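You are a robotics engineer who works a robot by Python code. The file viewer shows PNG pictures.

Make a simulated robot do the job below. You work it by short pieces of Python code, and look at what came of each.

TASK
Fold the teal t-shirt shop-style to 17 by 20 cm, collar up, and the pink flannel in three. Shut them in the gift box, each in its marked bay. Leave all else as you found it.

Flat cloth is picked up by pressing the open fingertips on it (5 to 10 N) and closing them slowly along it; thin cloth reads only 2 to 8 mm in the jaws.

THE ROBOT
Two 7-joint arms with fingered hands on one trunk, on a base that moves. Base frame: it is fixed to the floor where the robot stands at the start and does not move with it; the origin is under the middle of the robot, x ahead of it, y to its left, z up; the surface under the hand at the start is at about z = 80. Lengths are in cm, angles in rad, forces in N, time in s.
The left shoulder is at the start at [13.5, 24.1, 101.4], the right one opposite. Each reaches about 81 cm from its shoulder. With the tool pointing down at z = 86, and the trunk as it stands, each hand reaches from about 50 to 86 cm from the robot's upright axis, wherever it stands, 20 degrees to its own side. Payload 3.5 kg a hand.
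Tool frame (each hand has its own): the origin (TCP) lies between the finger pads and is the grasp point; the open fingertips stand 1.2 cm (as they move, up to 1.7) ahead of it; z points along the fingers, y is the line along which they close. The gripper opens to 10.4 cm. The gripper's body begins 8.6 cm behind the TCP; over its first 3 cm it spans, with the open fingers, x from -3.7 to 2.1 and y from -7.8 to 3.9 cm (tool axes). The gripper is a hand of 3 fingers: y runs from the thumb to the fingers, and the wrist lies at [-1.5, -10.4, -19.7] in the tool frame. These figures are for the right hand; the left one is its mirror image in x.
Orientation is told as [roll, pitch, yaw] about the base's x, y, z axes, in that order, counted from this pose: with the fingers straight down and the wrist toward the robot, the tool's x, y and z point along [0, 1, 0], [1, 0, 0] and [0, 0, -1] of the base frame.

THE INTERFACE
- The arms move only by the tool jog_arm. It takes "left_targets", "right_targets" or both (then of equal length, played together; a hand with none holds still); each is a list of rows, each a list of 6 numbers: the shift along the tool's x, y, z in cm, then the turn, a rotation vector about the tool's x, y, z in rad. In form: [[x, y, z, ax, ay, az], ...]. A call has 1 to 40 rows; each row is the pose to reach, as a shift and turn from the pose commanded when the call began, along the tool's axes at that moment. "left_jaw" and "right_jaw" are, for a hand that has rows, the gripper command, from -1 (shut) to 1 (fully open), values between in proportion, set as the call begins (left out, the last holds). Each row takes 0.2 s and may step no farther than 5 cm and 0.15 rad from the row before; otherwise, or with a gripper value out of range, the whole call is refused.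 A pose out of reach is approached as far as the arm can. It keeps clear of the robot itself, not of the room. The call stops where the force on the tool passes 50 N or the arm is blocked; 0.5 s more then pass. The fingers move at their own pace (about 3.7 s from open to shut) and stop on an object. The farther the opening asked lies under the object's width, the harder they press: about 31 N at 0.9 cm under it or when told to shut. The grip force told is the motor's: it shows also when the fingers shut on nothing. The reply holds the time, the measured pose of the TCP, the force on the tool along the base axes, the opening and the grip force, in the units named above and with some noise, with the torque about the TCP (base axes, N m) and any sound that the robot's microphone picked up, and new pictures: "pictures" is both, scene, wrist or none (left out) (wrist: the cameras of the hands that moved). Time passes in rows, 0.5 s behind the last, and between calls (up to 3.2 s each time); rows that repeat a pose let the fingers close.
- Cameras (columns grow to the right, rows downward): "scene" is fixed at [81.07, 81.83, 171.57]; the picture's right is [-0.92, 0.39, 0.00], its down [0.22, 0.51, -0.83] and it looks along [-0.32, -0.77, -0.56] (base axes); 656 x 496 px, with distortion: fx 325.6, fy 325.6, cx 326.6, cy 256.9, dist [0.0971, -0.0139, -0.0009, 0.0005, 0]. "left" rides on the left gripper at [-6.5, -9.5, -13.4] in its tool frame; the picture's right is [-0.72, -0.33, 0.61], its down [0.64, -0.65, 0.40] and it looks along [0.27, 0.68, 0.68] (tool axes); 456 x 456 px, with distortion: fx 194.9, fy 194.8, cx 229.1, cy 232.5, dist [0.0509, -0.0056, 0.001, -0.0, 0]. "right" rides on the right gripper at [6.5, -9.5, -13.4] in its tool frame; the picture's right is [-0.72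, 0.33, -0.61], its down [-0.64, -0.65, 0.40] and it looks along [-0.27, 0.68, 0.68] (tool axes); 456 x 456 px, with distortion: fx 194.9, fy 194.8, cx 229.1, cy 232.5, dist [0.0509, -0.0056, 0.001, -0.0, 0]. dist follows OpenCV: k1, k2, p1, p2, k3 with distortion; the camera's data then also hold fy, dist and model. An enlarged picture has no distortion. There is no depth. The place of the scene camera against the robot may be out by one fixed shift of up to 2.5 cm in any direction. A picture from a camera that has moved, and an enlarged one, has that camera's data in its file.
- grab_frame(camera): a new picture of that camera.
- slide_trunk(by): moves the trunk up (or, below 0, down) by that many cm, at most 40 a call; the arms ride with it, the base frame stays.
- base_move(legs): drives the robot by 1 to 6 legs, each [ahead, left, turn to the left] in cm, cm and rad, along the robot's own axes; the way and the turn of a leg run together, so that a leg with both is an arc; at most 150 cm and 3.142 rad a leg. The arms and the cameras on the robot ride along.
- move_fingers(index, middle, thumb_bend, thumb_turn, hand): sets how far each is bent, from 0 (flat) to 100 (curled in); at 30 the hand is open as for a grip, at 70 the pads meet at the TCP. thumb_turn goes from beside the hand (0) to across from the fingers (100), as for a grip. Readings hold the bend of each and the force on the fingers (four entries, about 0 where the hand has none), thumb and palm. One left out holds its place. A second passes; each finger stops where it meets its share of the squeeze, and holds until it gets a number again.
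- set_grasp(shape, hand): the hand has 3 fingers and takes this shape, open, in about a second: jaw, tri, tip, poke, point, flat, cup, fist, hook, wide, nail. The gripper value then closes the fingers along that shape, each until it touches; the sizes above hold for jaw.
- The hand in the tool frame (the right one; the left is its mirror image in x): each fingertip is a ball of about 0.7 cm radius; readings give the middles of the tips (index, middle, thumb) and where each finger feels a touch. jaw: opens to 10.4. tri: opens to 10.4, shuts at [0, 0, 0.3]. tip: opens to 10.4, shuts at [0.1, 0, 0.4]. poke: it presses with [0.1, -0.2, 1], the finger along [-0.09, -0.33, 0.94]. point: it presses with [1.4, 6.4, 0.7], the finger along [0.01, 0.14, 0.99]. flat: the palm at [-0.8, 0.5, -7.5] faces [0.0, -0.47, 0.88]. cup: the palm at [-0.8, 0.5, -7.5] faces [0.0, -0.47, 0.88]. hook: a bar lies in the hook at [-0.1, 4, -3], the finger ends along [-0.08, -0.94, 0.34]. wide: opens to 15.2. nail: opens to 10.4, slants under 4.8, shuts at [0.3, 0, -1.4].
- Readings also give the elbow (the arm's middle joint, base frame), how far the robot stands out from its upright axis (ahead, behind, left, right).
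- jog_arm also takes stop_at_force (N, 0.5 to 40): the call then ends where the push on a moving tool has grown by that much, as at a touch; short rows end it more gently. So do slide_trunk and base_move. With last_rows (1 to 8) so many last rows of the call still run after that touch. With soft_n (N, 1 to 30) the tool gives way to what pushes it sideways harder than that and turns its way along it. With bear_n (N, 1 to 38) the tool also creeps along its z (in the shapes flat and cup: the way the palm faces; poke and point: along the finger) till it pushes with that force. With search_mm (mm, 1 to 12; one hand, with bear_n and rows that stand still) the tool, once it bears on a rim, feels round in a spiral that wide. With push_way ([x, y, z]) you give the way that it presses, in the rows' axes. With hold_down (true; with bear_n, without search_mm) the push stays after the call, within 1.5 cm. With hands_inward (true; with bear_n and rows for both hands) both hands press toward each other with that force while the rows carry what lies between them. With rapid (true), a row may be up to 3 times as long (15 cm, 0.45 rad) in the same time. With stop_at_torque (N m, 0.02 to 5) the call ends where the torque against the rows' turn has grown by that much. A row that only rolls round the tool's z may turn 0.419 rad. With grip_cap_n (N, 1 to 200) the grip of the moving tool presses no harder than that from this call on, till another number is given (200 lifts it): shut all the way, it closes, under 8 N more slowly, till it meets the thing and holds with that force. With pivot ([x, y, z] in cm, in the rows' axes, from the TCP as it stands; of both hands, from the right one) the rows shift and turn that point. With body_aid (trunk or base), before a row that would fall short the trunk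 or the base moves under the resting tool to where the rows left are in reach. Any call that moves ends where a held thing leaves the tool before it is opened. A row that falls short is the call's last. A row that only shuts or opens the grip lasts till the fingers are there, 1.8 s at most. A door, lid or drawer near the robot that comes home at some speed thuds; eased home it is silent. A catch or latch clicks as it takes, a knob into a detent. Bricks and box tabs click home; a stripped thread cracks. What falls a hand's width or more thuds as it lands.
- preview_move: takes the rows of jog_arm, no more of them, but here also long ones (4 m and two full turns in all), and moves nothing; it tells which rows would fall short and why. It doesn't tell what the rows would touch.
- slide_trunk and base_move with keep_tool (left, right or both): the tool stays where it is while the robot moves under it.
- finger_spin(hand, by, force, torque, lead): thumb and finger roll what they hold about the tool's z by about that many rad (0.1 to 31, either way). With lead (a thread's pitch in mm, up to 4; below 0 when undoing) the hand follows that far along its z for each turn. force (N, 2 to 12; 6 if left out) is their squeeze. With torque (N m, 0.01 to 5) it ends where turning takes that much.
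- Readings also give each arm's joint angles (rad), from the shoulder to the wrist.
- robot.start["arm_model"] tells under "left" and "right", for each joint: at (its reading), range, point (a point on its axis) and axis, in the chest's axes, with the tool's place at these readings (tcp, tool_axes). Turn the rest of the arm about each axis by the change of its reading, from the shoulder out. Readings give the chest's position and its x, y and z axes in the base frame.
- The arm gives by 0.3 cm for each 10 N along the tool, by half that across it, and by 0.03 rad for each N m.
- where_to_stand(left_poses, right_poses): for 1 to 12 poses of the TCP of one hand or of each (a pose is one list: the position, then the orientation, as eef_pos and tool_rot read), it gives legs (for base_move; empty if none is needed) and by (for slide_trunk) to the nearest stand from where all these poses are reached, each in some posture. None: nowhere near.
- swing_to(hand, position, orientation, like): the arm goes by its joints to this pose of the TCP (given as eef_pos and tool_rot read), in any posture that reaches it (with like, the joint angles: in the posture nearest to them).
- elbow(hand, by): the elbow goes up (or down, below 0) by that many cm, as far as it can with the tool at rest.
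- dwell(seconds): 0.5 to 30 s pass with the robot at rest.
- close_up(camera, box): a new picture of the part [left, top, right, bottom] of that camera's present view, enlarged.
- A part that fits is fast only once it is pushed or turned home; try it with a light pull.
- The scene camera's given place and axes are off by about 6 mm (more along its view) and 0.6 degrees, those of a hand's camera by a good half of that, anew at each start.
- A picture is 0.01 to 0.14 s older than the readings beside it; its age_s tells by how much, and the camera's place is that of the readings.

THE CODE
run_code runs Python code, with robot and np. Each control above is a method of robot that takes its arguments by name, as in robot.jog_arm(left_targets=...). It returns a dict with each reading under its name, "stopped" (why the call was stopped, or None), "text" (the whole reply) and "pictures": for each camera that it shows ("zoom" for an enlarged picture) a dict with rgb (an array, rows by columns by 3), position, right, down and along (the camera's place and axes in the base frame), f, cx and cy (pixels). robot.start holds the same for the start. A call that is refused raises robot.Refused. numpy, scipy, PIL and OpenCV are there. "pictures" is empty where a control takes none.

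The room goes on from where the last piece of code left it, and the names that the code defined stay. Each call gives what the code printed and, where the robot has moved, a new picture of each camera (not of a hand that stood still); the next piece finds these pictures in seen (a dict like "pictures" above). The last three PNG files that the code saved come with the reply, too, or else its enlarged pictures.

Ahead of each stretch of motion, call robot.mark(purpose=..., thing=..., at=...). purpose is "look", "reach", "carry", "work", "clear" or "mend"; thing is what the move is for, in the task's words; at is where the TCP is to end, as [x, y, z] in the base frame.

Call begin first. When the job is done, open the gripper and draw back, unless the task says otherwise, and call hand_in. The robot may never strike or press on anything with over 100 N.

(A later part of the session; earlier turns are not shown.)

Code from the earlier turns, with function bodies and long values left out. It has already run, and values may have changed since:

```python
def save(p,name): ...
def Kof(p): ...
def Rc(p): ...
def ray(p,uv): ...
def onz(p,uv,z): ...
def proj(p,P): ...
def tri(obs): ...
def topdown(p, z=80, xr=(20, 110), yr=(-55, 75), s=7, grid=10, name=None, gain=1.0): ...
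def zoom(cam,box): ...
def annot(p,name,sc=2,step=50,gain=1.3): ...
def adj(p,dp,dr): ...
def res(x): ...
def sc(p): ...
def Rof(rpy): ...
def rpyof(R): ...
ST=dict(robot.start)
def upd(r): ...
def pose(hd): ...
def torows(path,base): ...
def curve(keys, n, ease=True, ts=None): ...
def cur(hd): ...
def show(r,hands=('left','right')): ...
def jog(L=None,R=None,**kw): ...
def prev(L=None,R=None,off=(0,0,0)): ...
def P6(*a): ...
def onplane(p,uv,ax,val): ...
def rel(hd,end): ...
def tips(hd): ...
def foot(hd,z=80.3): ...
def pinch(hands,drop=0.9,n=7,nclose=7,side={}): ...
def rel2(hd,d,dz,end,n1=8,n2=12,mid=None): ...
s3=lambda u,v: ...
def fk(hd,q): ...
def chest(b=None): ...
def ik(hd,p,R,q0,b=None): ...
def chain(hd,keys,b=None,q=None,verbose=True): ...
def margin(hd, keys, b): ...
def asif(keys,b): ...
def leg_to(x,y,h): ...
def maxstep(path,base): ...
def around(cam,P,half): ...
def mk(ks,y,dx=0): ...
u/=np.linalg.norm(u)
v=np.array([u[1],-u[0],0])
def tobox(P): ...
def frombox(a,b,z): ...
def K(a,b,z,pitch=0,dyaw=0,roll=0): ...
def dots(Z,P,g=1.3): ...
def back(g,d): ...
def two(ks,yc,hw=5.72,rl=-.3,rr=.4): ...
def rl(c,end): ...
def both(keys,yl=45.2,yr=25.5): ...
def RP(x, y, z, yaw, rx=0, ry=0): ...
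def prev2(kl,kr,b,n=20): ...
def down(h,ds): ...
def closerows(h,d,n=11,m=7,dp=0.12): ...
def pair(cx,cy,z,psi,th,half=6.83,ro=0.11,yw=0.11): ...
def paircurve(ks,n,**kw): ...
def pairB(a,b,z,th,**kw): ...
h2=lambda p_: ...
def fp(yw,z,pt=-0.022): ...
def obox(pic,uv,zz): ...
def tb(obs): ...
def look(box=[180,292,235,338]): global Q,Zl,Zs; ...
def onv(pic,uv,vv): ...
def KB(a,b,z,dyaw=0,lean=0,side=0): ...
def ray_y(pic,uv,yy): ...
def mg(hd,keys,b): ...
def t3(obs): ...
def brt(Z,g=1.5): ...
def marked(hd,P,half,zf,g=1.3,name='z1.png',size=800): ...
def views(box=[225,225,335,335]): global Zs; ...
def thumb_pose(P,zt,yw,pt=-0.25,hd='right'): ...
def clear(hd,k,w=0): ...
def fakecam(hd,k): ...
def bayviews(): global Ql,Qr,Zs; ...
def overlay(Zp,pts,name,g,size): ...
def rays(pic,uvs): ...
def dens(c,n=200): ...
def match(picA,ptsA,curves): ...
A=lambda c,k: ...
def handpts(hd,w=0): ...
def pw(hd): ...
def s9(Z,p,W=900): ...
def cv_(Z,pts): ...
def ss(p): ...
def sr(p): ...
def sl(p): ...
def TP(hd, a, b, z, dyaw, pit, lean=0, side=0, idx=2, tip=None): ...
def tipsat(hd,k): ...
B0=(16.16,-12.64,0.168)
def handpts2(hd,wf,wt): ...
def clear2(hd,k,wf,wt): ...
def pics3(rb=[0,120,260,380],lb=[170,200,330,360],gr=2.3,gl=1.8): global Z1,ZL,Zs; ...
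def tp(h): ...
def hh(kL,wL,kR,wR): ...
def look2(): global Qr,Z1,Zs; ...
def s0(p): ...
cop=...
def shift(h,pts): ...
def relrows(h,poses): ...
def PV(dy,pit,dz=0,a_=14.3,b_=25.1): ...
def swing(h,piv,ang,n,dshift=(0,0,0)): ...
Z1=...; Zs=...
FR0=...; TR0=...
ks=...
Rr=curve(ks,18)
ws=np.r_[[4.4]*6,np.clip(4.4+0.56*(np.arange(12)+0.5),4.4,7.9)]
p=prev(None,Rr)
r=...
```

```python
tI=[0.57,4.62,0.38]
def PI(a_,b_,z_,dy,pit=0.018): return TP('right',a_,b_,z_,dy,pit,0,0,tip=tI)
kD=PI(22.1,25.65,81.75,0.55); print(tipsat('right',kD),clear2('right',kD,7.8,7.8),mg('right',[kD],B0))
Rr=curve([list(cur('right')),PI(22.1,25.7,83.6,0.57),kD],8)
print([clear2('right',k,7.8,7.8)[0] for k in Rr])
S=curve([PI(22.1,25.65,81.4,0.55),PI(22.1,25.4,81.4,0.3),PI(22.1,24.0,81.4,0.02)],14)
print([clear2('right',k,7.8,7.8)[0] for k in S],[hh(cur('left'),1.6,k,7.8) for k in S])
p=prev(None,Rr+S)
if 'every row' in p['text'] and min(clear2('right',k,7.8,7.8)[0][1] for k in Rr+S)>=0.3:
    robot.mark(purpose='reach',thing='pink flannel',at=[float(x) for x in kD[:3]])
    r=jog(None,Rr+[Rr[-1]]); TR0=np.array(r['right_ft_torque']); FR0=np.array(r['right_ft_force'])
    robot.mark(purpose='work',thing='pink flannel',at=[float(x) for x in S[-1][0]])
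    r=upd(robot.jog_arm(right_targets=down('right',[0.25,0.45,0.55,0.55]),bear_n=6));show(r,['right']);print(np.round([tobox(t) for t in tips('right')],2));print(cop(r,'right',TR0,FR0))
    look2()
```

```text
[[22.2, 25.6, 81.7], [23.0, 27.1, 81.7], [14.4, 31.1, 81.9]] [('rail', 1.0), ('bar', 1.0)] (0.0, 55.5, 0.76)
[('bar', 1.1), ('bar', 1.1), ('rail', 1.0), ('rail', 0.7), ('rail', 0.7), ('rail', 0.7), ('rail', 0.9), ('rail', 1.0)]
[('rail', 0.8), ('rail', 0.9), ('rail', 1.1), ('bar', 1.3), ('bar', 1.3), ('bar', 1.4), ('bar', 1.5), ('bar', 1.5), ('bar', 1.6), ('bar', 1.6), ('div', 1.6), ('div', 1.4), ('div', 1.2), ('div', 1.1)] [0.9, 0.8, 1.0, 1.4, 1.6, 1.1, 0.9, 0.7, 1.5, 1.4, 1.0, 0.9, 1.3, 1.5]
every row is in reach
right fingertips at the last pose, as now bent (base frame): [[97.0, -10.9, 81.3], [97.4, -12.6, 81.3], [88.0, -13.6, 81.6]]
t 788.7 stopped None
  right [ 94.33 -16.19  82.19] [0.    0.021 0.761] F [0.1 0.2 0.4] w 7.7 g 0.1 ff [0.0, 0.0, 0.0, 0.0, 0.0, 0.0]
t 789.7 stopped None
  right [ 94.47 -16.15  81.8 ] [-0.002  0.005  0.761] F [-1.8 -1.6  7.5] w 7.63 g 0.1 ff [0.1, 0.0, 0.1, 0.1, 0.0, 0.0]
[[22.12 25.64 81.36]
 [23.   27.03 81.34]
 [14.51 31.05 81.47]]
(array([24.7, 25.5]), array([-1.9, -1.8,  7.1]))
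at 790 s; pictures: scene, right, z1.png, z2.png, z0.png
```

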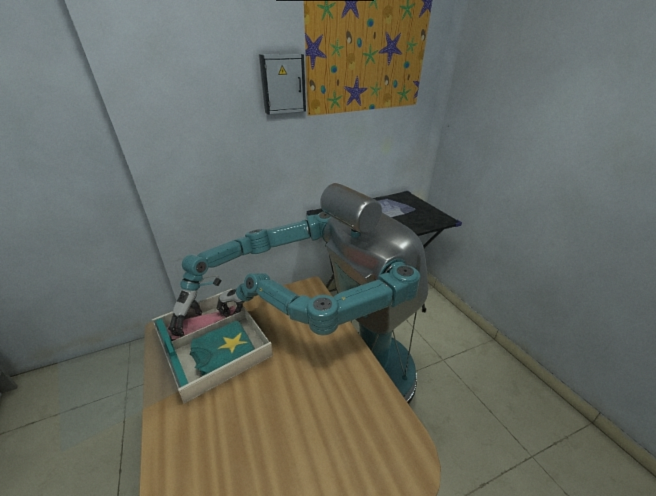

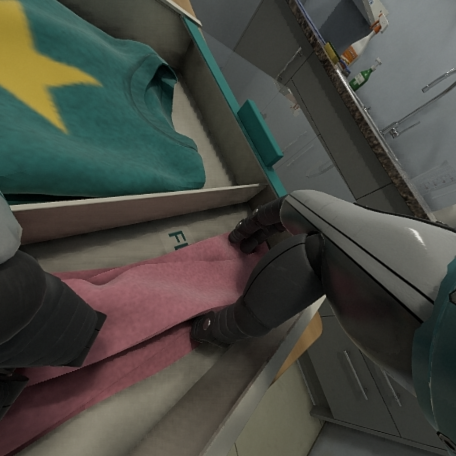

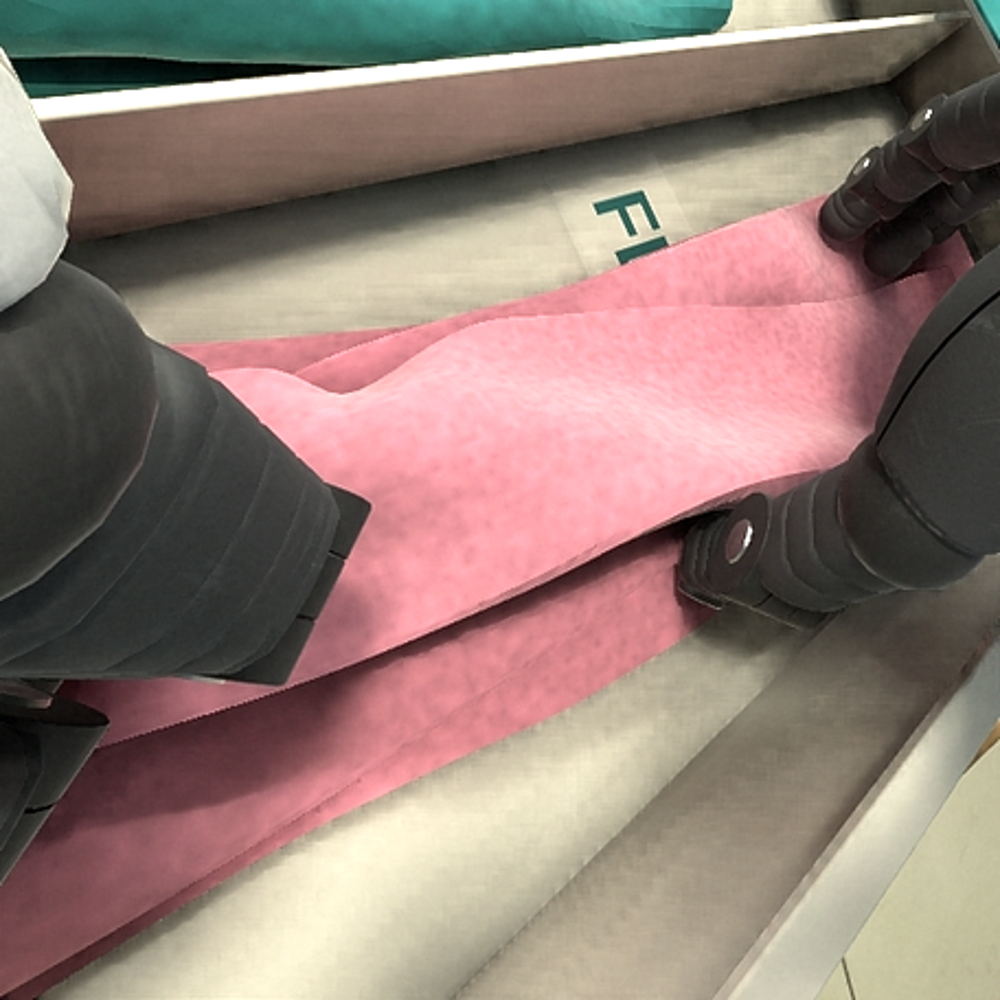

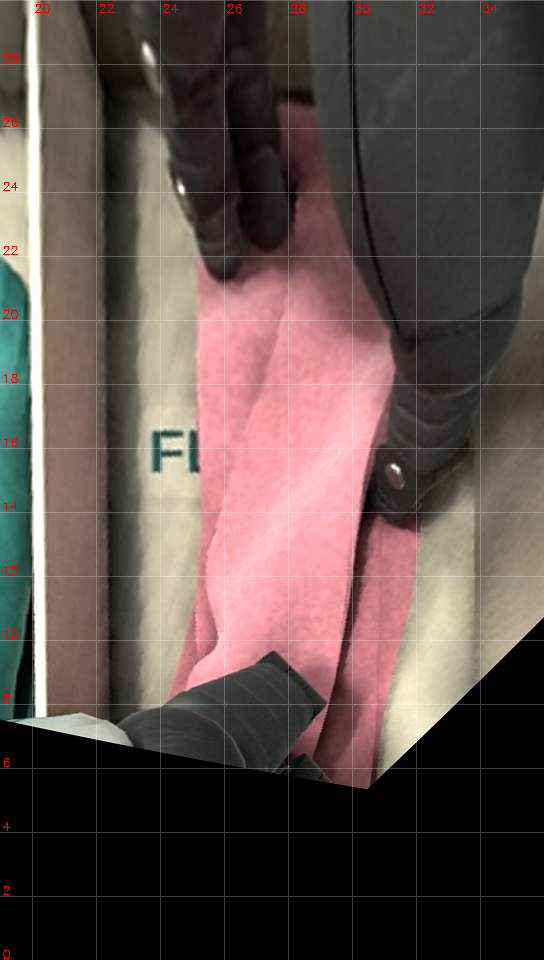

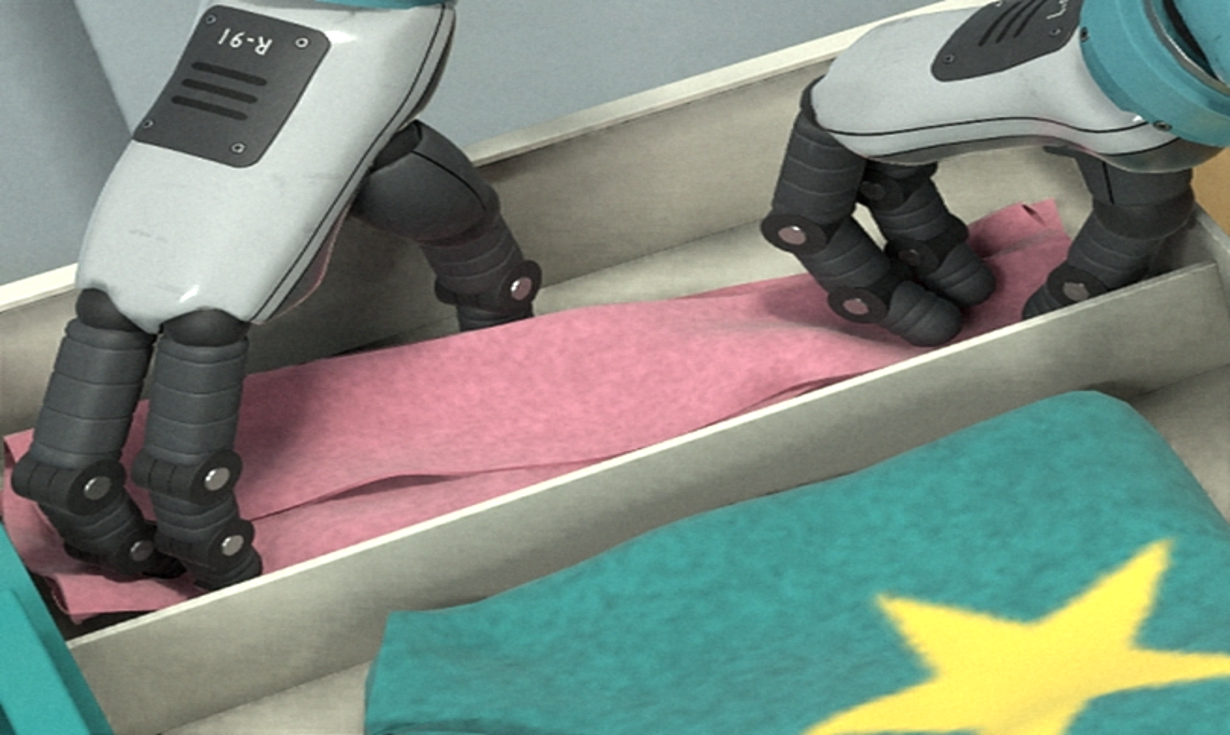

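```python
ti=tobox(tips('right')[0]); 
def PI(a_,b_,z_,dy,pit=0.027): return TP('right',a_,b_,z_,dy,pit,0,0,tip=ST['right_fingertips'][0])
ks=[list(cur('right')),PI(ti[0],ti[1],ti[2],0.54),PI(ti[0]+0.3,ti[1]-0.3,ti[2],0.24)]
S=curve(ks,11,ts=[0,1,8]); print([hh(cur('left'),1.6,k,7.8) for k in S],tipsat('right',ks[-1]))
r=jog(None,S+[S[-1]],bear_n=6,right_jaw=0.52); print(np.round([tobox(t) for t in tips('right')],2));print(cop(r,'right',TR0,FR0),r['left_ft_force']); look2()
```

```text
[1.1, 0.8, 0.7, 0.5, 0.6, 1.0, 1.6, 1.7, 1.4, 0.9, 0.7] [[22.4, 25.3, 81.4], [22.8, 26.9, 81.3], [13.5, 28.2, 81.7]]
t 792.7 stopped None
  right [ 93.78 -14.72  81.92] [0.002 0.03  0.447] F [-0.3 -0.6  6.1] w 7.66 g 0.1 ff [0.1, 0.0, 0.0, 0.0, 0.0, 0.1]
[[22.45 25.35 81.36]
 [22.96 26.93 81.36]
 [13.54 28.14 81.71]]
(array([24.4, 24.9]), array([-0.4, -0.8,  5.7])) [0.1, -0.1, 3.6]
at 793 s; pictures: scene, right, z1.png, z2.png, z0.png
```

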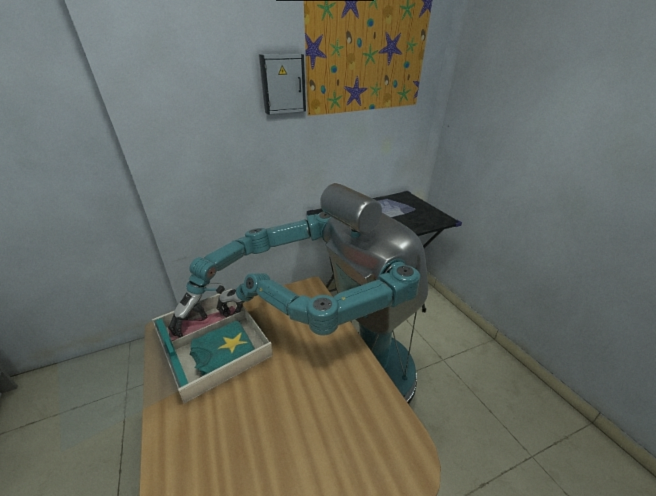

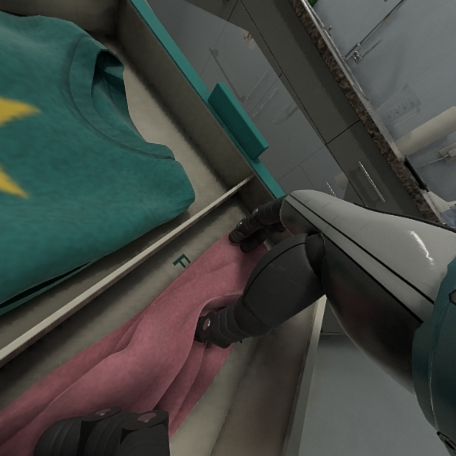

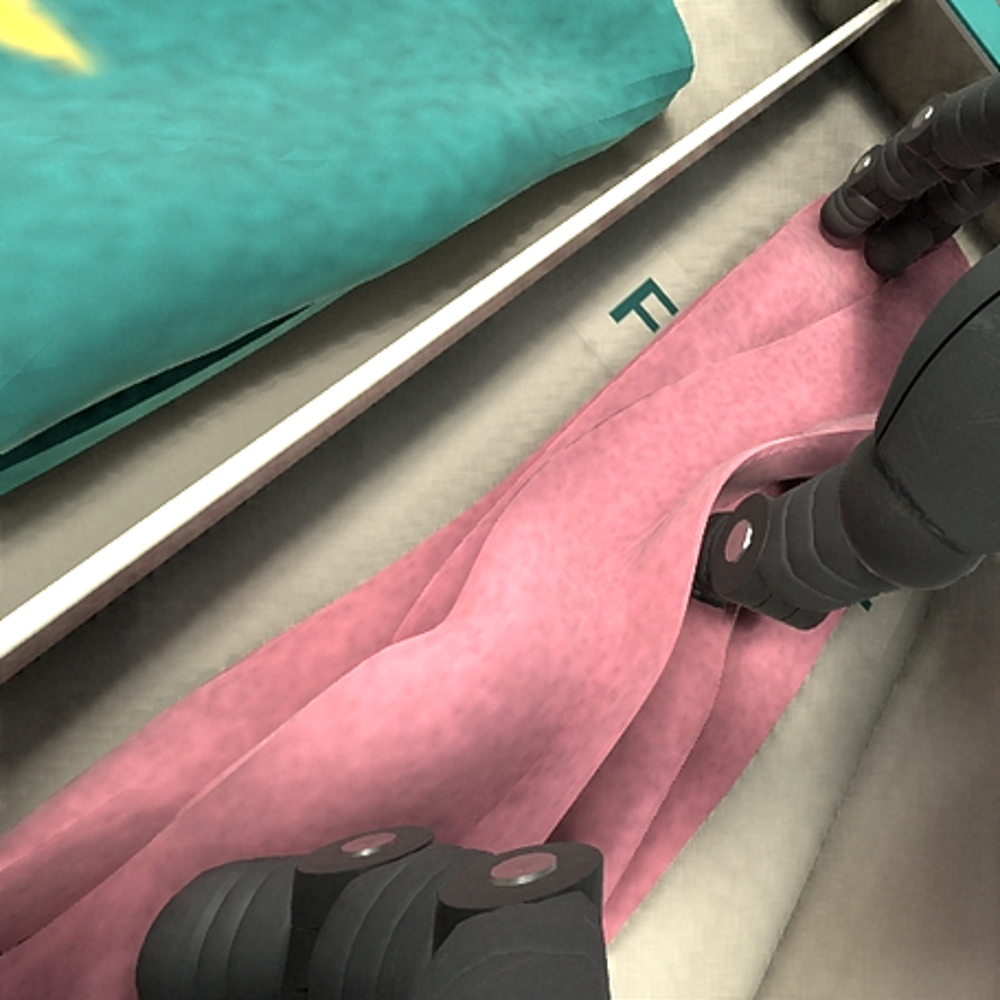

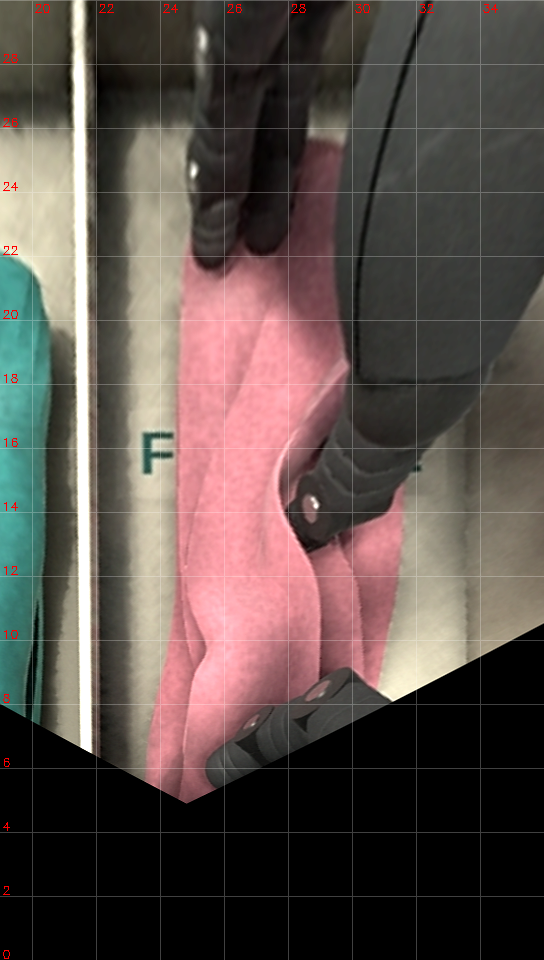

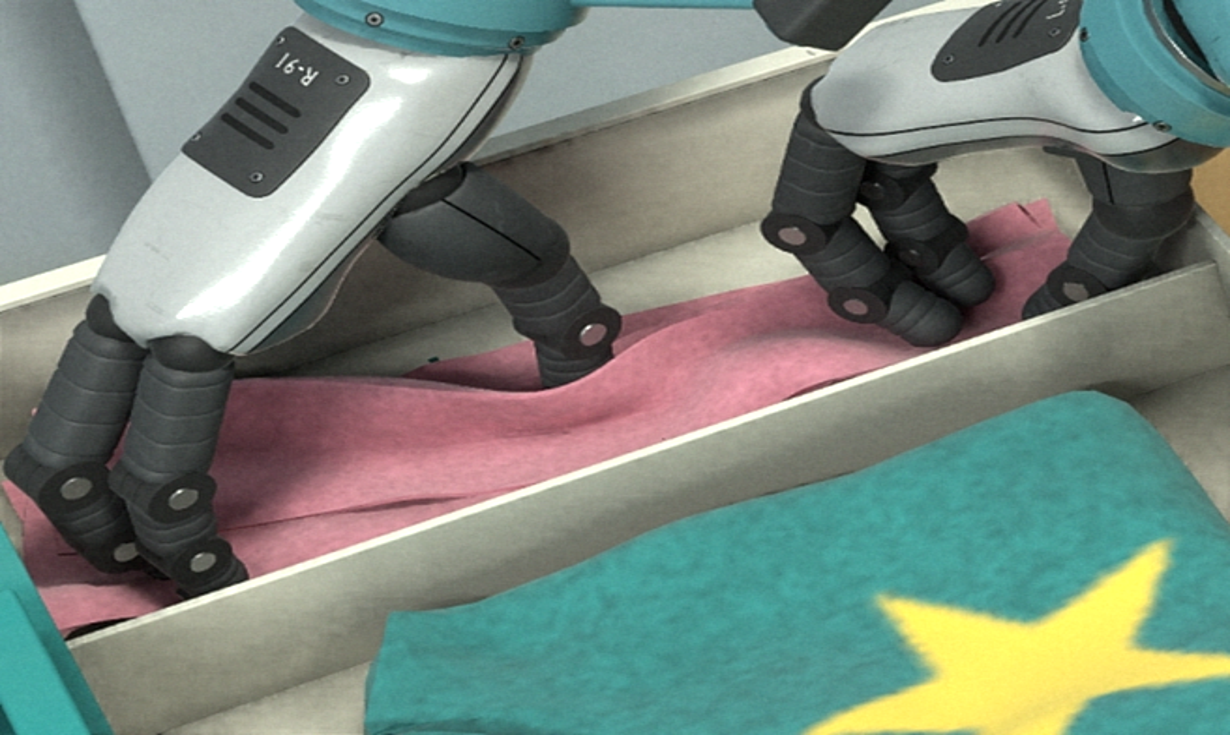

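```python
ti=tobox(tips('right')[0])
kE=PI(ti[0],23.95,ti[2],0.36,0.045); print(tipsat('right',kE),clear2('right',kE,7.8,7.8))
S=curve([list(cur('right')),kE],7); print([hh(cur('left'),1.6,k,7.8) for k in S])
robot.mark(purpose='work',thing='pink flannel',at=[float(x) for x in kE[:3]])
if clear2('right',kE,7.8,7.8)[0][1]>=0.3:
    r=jog(None,S+[S[-1]],bear_n=6,right_jaw=0.52); tp('right')
    ks=[list(cur('right')),list(cur('right')+np.array([0,-0.2,2.6,0,0,0])),KB(18.2,27.6,87.0,0.15,0.0)]
    Rr=curve(ks,9); print([clear2('right',k,7.8,7.8)[0] for k in Rr],[hh(cur('left'),1.6,k,7.8) for k in Rr])
    robot.mark(purpose='clear',thing='pink flannel',at=[float(x) for x in ks[-1][:3]])
    r=jog(None,Rr,right_jaw=0.54)
    if r['stopped']: r=jog(None,curve([list(cur('right')),ks[-1]],7))
    tp('right'); look2()
```

```text
[[22.4, 24.0, 81.4], [23.2, 25.5, 81.4], [14.0, 27.8, 81.9]] [('div', 0.7), ('bar', 0.9)]
[0.8, 0.8, 0.9, 0.9, 1.0, 1.1, 1.1]
t 794.8 stopped None
  right [ 93.84 -13.85  81.98] [0.    0.047 0.564] F [ 0.1 -1.6  5.2] w 7.59 g 0.1 ff [0.0, 0.1, 0.0, 0.0, 0.1, 0.1]
right [[22.6, 24.0, 81.3], [23.0, 25.6, 81.4], [13.9, 27.8, 81.9]]
[('bar', 0.7), ('bar', 0.7), ('bar', 0.8), ('bar', 1.0), ('bar', 1.1), ('bar', 1.2), ('bar', 1.3), ('bar', 1.5), ('bar', 1.5)] [1.8, 1.1, 0.8, 1.1, 1.5, 1.7, 1.9, 1.9, 1.9]
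t 797.0 stopped None
  right [ 93.91 -15.31  86.64] [-0.003  0.007  0.365] F [ 0.2  0.7 -0.2] w 7.94 g 0.1 ff [0.1, 0.0, 0.1, 0.0, 0.0, 0.1]
right [[22.7, 26.3, 86.2], [22.9, 27.9, 86.2], [13.4, 28.4, 86.4]]
at 797 s; pictures: scene, right, z1.png, z2.png, z0.png
```

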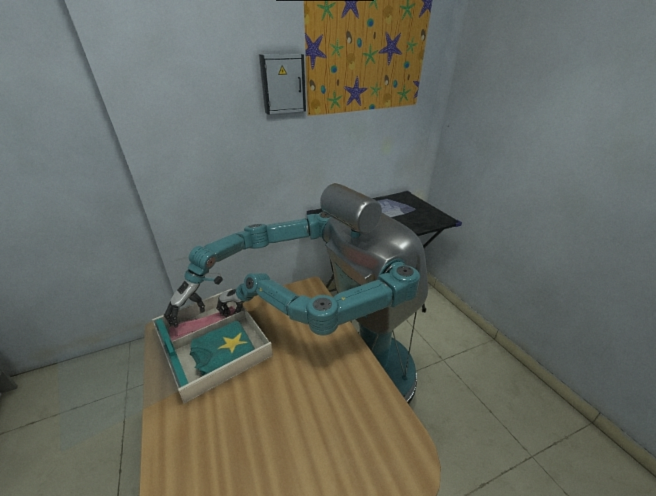

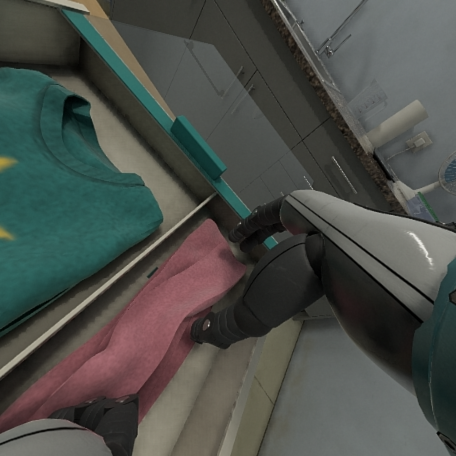

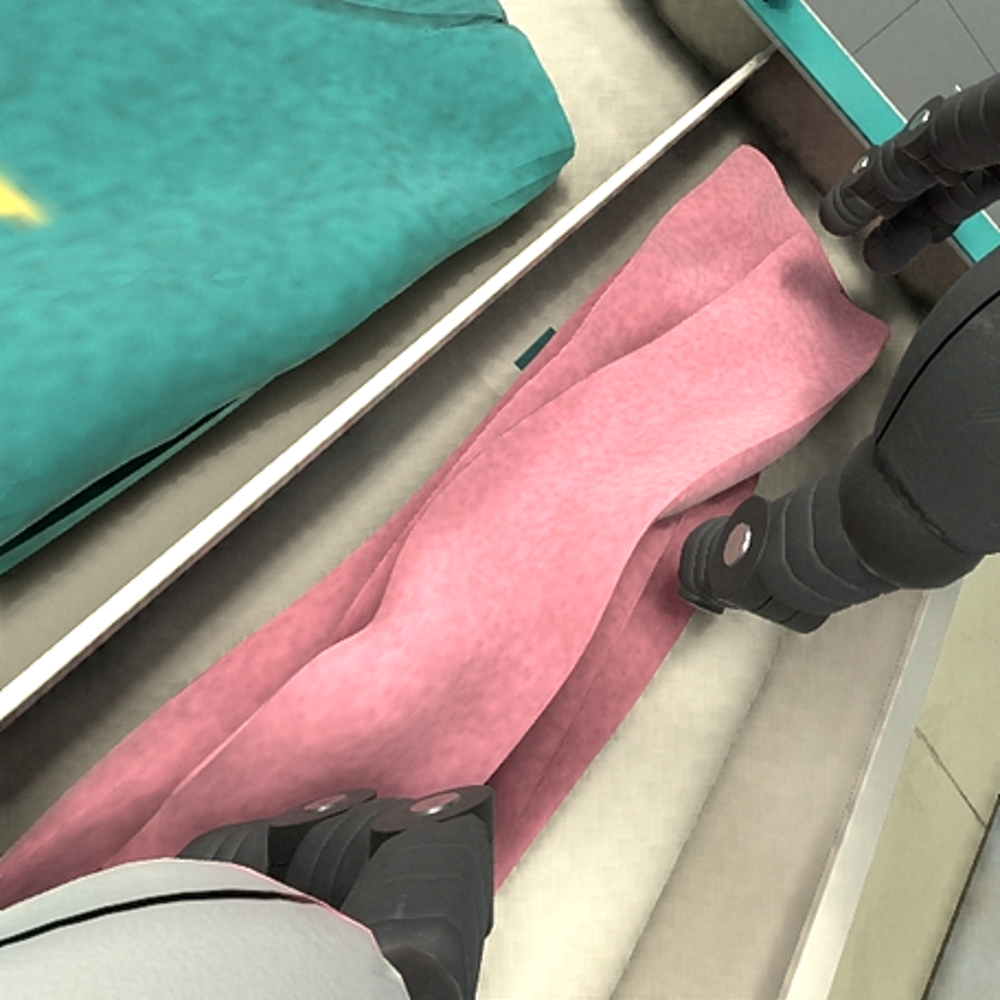

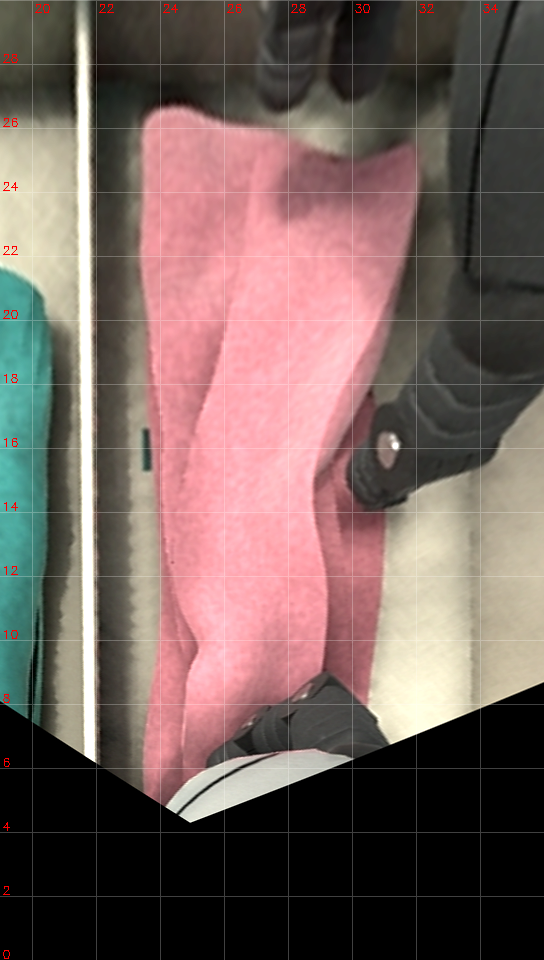

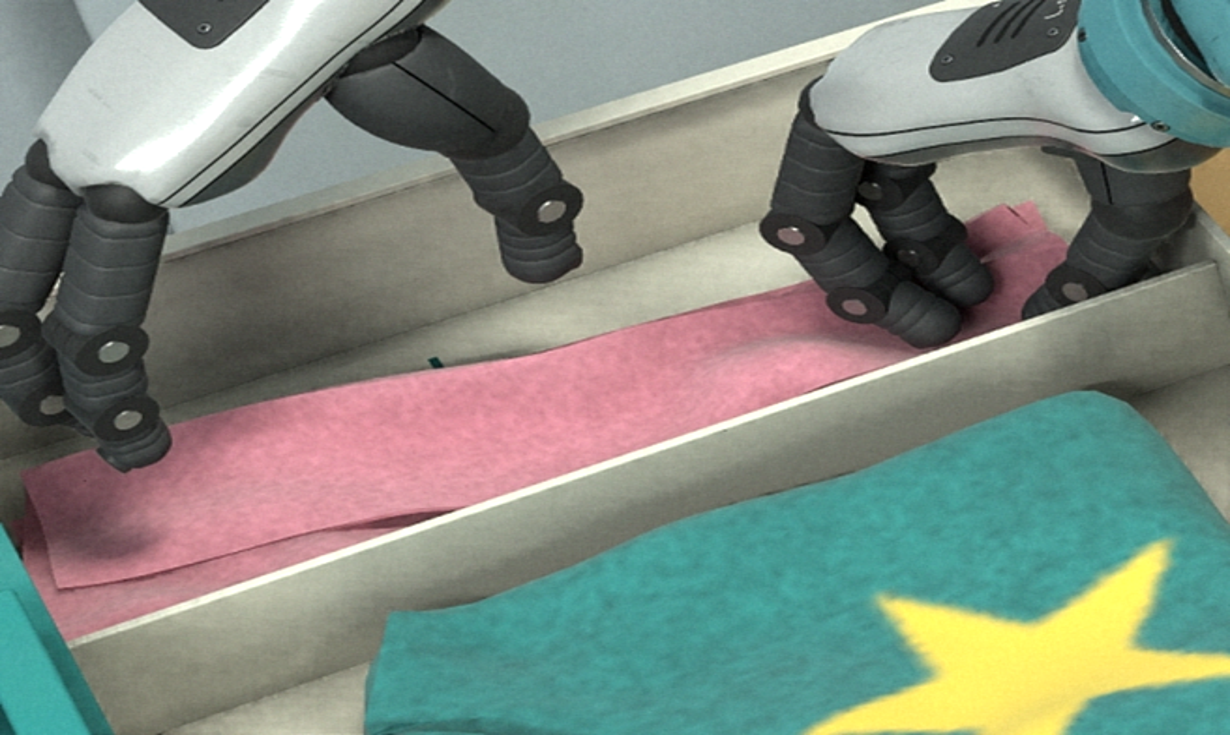

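```python
sil=[ss(p) for p in [(22,472),(170,422),(300,393),(430,371),(540,354),(620,331),(700,311),(800,291)]]
print(match(Z1,[sr(p) for p in [(886,335),(840,395),(780,435),(700,475),(650,530),(615,595),(575,665),(530,730),(490,778)]],[(Zs,sil)]))
print('far corner',tb([(Zs,ss((57,587))),(Z1,sr((803,232)))]))
```

```text
[[24.9, 31.9, 81.6, 0.0], [21.2, 31.2, 82.2, 0.01], [18.3, 29.9, 82.8, 0.01], [15.6, 28.5, 83.3, 0.01], [14.0, 28.3, 83.1, 0.0], [12.6, 28.6, 82.7, 0.01], [11.3, 28.9, 82.4, 0.01], [10.0, 29.0, 82.1, 0.0], [9.1, 28.9, 82.0, 0.03]]
far corner (array([25.6, 27.3, 81.3]), array([0.01, 0.01]))
at 797 s; pictures: none, as the robot has not moved
```

```python
cl=cur('left')
kL=[list(cl),list(cl+np.r_[0.5*u+0.5*v+[0,0,3.0],0,0,0]),TP('left',4.0,23.0,91.0,-0.75,-0.1,tip=[0,0,0]),KB(1.0,8.0,96.0,-0.5,0.05),KB(-3,-8.0,97.0,-0.25,0.05)]
Ll=curve(kL,20,ts=[0,4,10,22,34])
print([clear2('left',k,2.2,2.2)[0] for k in Ll[:10]])
kR=[list(cur('right')),KB(19.0,27.9,85.0,-0.12,0.0),KB(19.0,28.2,83.4,-0.13,0.0),KB(19.0,28.95,82.2,-0.07,0.0)]
Rr=[pose('right')]*7+curve(kR,13)
print([clear2('right',k,7.0,7.0)[0] for k in Rr[7:]],[hh(a_,2,b_,7.5) for a_,b_ in zip(Ll,Rr)])
p=prev(Ll,Rr)
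```

```text
[('front', 0.6), ('front', 1.0), ('front', 1.3), ('front', 1.8), ('front', 2.8), ('front', 4.2), ('front', 5.3), ('front', 6.3), ('front', 7.3), ('front', 8.2)]
[('bar', 1.6), ('bar', 1.5), ('bar', 1.4), ('bar', 1.3), ('bar', 1.1), ('bar', 0.9), ('bar', 0.8), ('bar', 0.6), ('bar', 0.5), ('bar', 0.4), ('bar', 0.4), ('bar', 0.4), ('bar', 0.5)] [1.1, 0.8, 1.4, 1.2, 1.0, 1.0, 0.1, 1.0, 0.4, 2.3, 4.9, 7.7, 10.3, 12.9, 15.4, 17.9, 20.5, 22.9, 25.0, 26.8]
every row is in reach
left fingertips at the last pose, as now bent (base frame): [[67.1, 14.4, 96.7], [67.1, 16.1, 96.6], [64.5, 15.1, 96.6]]
right fingertips at the last pose, as now bent (base frame): [[99.5, -15.2, 81.8], [99.8, -16.9, 81.8], [90.2, -17.2, 81.9]]
at 797 s; pictures: scene
```

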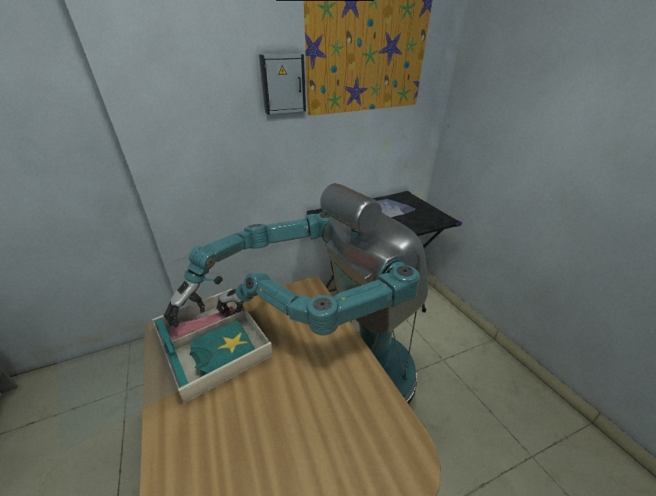

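```python
kR=[list(cur('right')),KB(18.9,27.9,85.0,-0.12,0.0),KB(18.9,28.2,83.4,-0.13,0.0),KB(18.9,28.95,82.2,-0.07,0.0)]
Rr=curve(kR,11)
print([clear2('right',k,7.2,7.2)[0] for k in Rr],[hh(cur('left'),1.6,b_,7.5) for b_ in Rr])
kL=[list(cl),list(cl+np.r_[0.3*u+0.3*v+[0,0,2.8],0,0,0]),TP('left',3.3,25.3,88.3,-0.8,-0.14,tip=[0,0,0]),KB(-2.0,20.0,92.5,-0.7,0.1),KB(-4,4.0,96.0,-0.4,0.05),KB(-4,-8.0,97.0,-0.25,0.05)]
Ll=curve(kL,21,ts=[0,4,8,15,27,37])
print([clear2('left',k,2.2,2.2)[0] for k in Ll[:12]],[hh(a_,2,Rr[-1],7.2) for a_ in Ll[:12]])
p=prev(None,Rr)
if 'every row' in p['text'] and min(clear2('right',k,7.2,7.2)[0][1] for k in Rr)>=0.35:
    robot.mark(purpose='work',thing='pink flannel',at=[float(x) for x in kR[-1][:3]])
    r=jog(None,Rr,right_jaw=0.35); tp('right')
    r=upd(robot.jog_arm(right_targets=down('right',[0.3,0.6,0.8,0.8,0.8,0.8]),bear_n=12,right_jaw=0.36));show(r,['right']);tp('right')
    look2()
```

```text
[('bar', 1.5), ('bar', 1.4), ('bar', 1.3), ('bar', 1.1), ('bar', 0.9), ('bar', 0.8), ('bar', 0.6), ('bar', 0.5), ('bar', 0.5), ('bar', 0.5), ('bar', 0.5)] [1.9, 2.3, 2.7, 2.6, 2.6, 2.7, 2.9, 2.7, 2.2, 1.6, 1.2]
[('div', 0.5), ('div', 0.8), ('front', 1.1), ('front', 1.4), ('front', 1.9), ('front', 2.6), ('front', 3.8), ('front', 5.3), ('front', 6.4), ('front', 7.3), ('front', 8.0), ('front', 8.7)] [1.6, 2.3, 1.5, 1.5, 1.6, 1.3, 3.1, 4.0, 5.4, 7.0, 8.3, 10.2]
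every row is in reach
right fingertips at the last pose, as now bent (base frame): [[99.4, -15.2, 81.8], [99.7, -16.9, 81.8], [90.1, -17.2, 81.9]]
t 799.7 stopped None
  right [ 94.87 -16.51  82.22] [-0.002  0.005  0.141] F [-0.2  0.3  0.2] w 5.71 g 3.6 ff [0.0, 0.0, 0.1, 0.0, 0.0, 0.0]
right [[22.4, 28.6, 81.8], [22.6, 30.3, 81.8], [15.6, 28.7, 81.9]]
t 801.5 stopped None
  right [ 95.   -16.44  81.83] [-0.002 -0.003  0.143] F [ 2.4 -0.6 11.3] w 7.35 g 8.1 ff [0.1, 0.0, 0.1, 0.0, 0.1, 0.0]
right [[23.3, 28.6, 81.5], [23.0, 30.2, 81.5], [14.7, 28.8, 81.5]]
at 802 s; pictures: scene, right, z1.png, z2.png, z0.png
```

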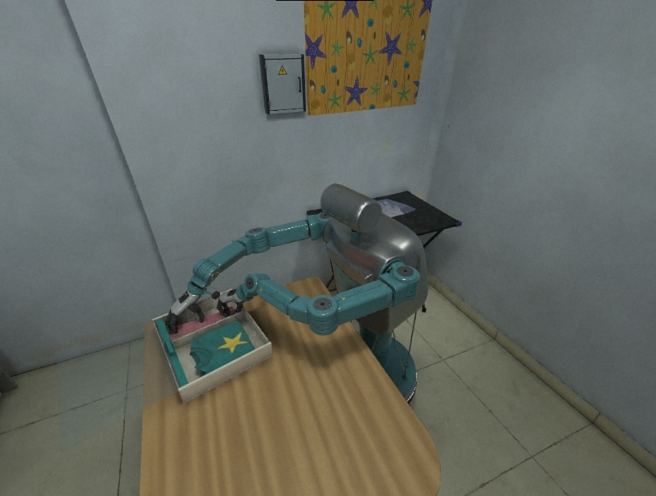

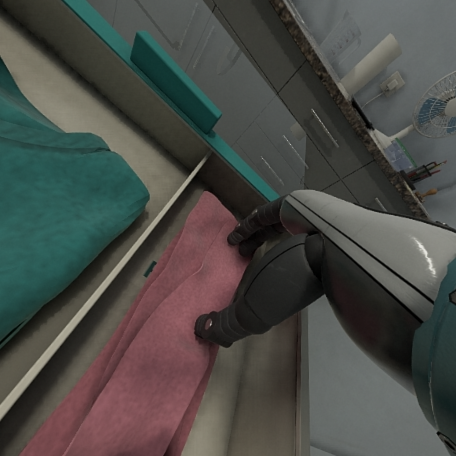

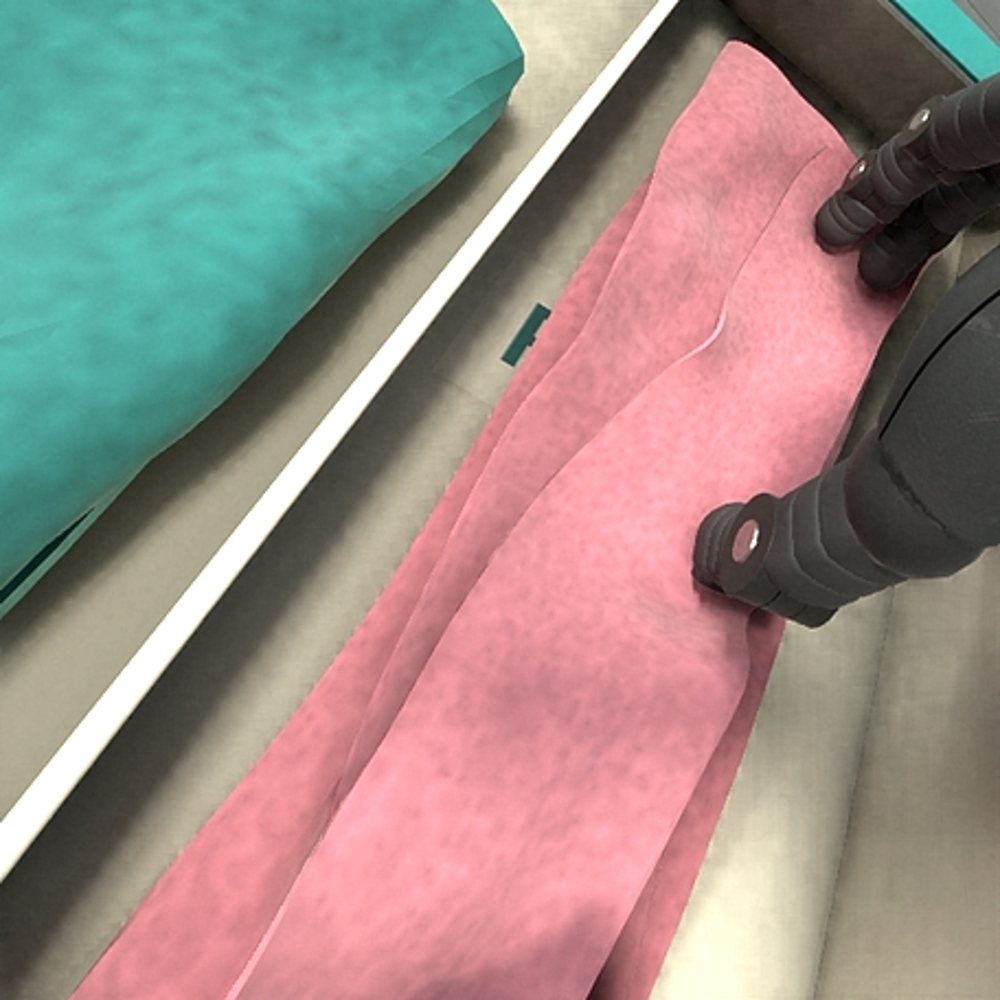

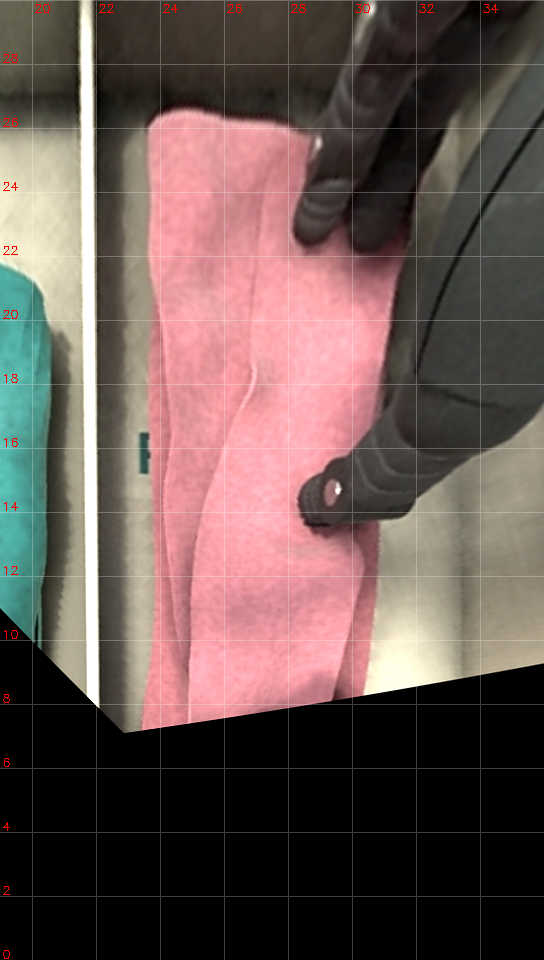

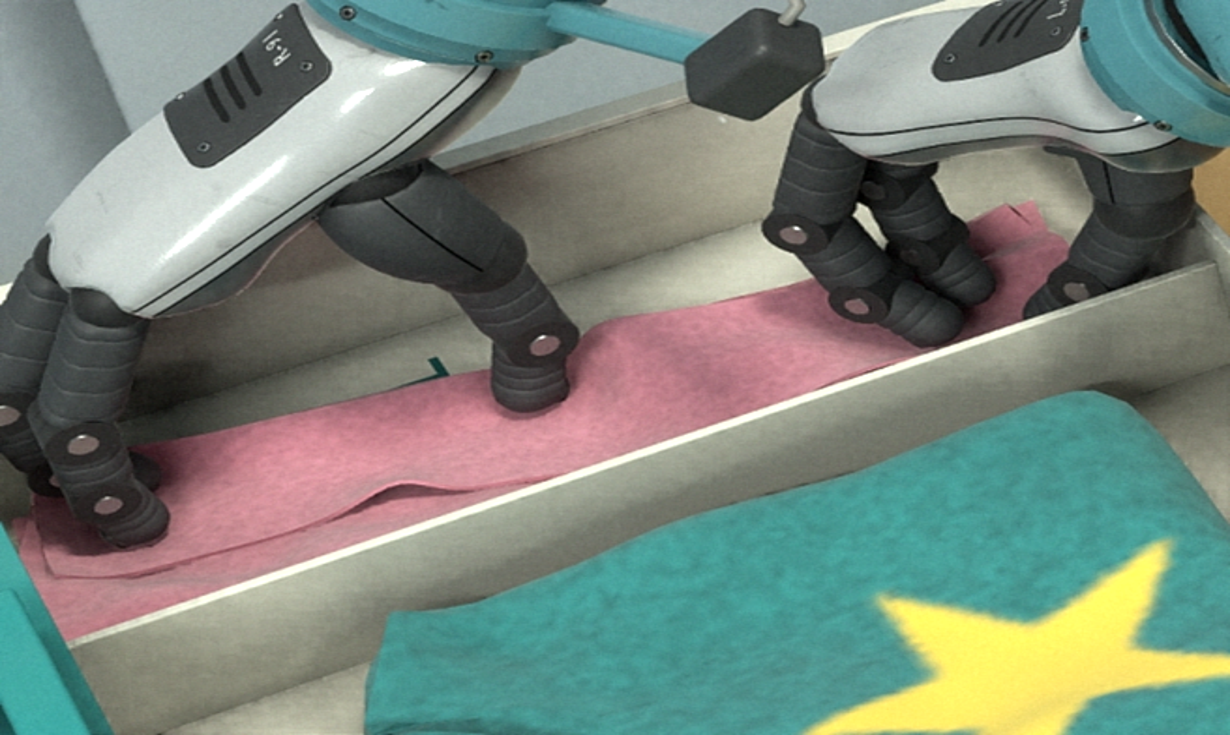

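```python
cl=cur('left'); cr=cur('right')
kL[0]=list(cl); Ll=curve(kL,21,ts=[0,4,8,15,27,37])
kR=[list(cr),list(cr+np.array([0,0,2.6,0,0,0])),KB(16.3,28.8,86.6,0.0,0.0),KB(14.6,28.8,86.0,0.0,0.0)]
Rr=[pose('right')]*8+curve(kR,13)
print([hh(a_,2.3,b_,7.5) for a_,b_ in zip(Ll,Rr)],[clear2('right',k,7.5,7.5)[0] for k in Rr[8:]])
p=prev(Ll,Rr)
if 'every row' in p['text'] and min(hh(a_,2.3,b_,7.5) for a_,b_ in zip(Ll,Rr))>=1.0:
    robot.mark(purpose='clear',thing='pink flannel',at=[float(x) for x in kL[-1][:3]])
    r=jog(Ll,Rr,left_jaw=-0.56,right_jaw=0.45)
    tp('left');tp('right'); look2()
```

```text
[1.8, 1.9, 1.3, 1.7, 1.5, 1.6, 3.1, 3.6, 5.4, 7.0, 8.4, 10.2, 12.3, 14.5, 16.6, 18.7, 20.7, 22.4, 23.9, 25.2, 26.3] [('bar', 0.3), ('bar', 0.3), ('bar', 0.3), ('bar', 0.4), ('bar', 0.5), ('bar', 0.9), ('bar', 1.5), ('rail', 2.1), ('rail', 2.2), ('rail', 2.3), ('rail', 2.3), ('rail', 2.3), ('rail', 2.2)]
every row is in reach
left fingertips at the last pose, as now bent (base frame): [[66.1, 14.2, 96.7], [66.2, 15.9, 96.6], [63.7, 14.9, 96.7]]
right fingertips at the last pose, as now bent (base frame): [[94.6, -15.8, 84.8], [94.8, -17.5, 84.9], [86.3, -18.4, 85.0]]
t 807.9 stopped None
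  left [64.84 14.82 96.95] [ 0.012 -0.044 -0.04 ] F [-0.1 -0.2 -0.6] w 2.1 g 0.2 ff [0.0, 0.0, 0.1, 0.0, 0.0, 0.1]
  right [ 90.61 -17.29  85.19] [-0.002  0.009  0.209] F [0.5 0.3 0.3] w 7.38 g 0.0 ff [0.0, 0.0, 0.0, 0.1, 0.0, 0.0]
left [[-2.3, -6.9, 96.6], [-1.9, -8.6, 96.7], [-5.8, -8.5, 96.6]]
right [[19.0, 28.2, 84.8], [19.0, 29.9, 84.7], [10.0, 28.8, 85.0]]
at 808 s; pictures: scene, right, left, z1.png, z2.png, z0.png
```

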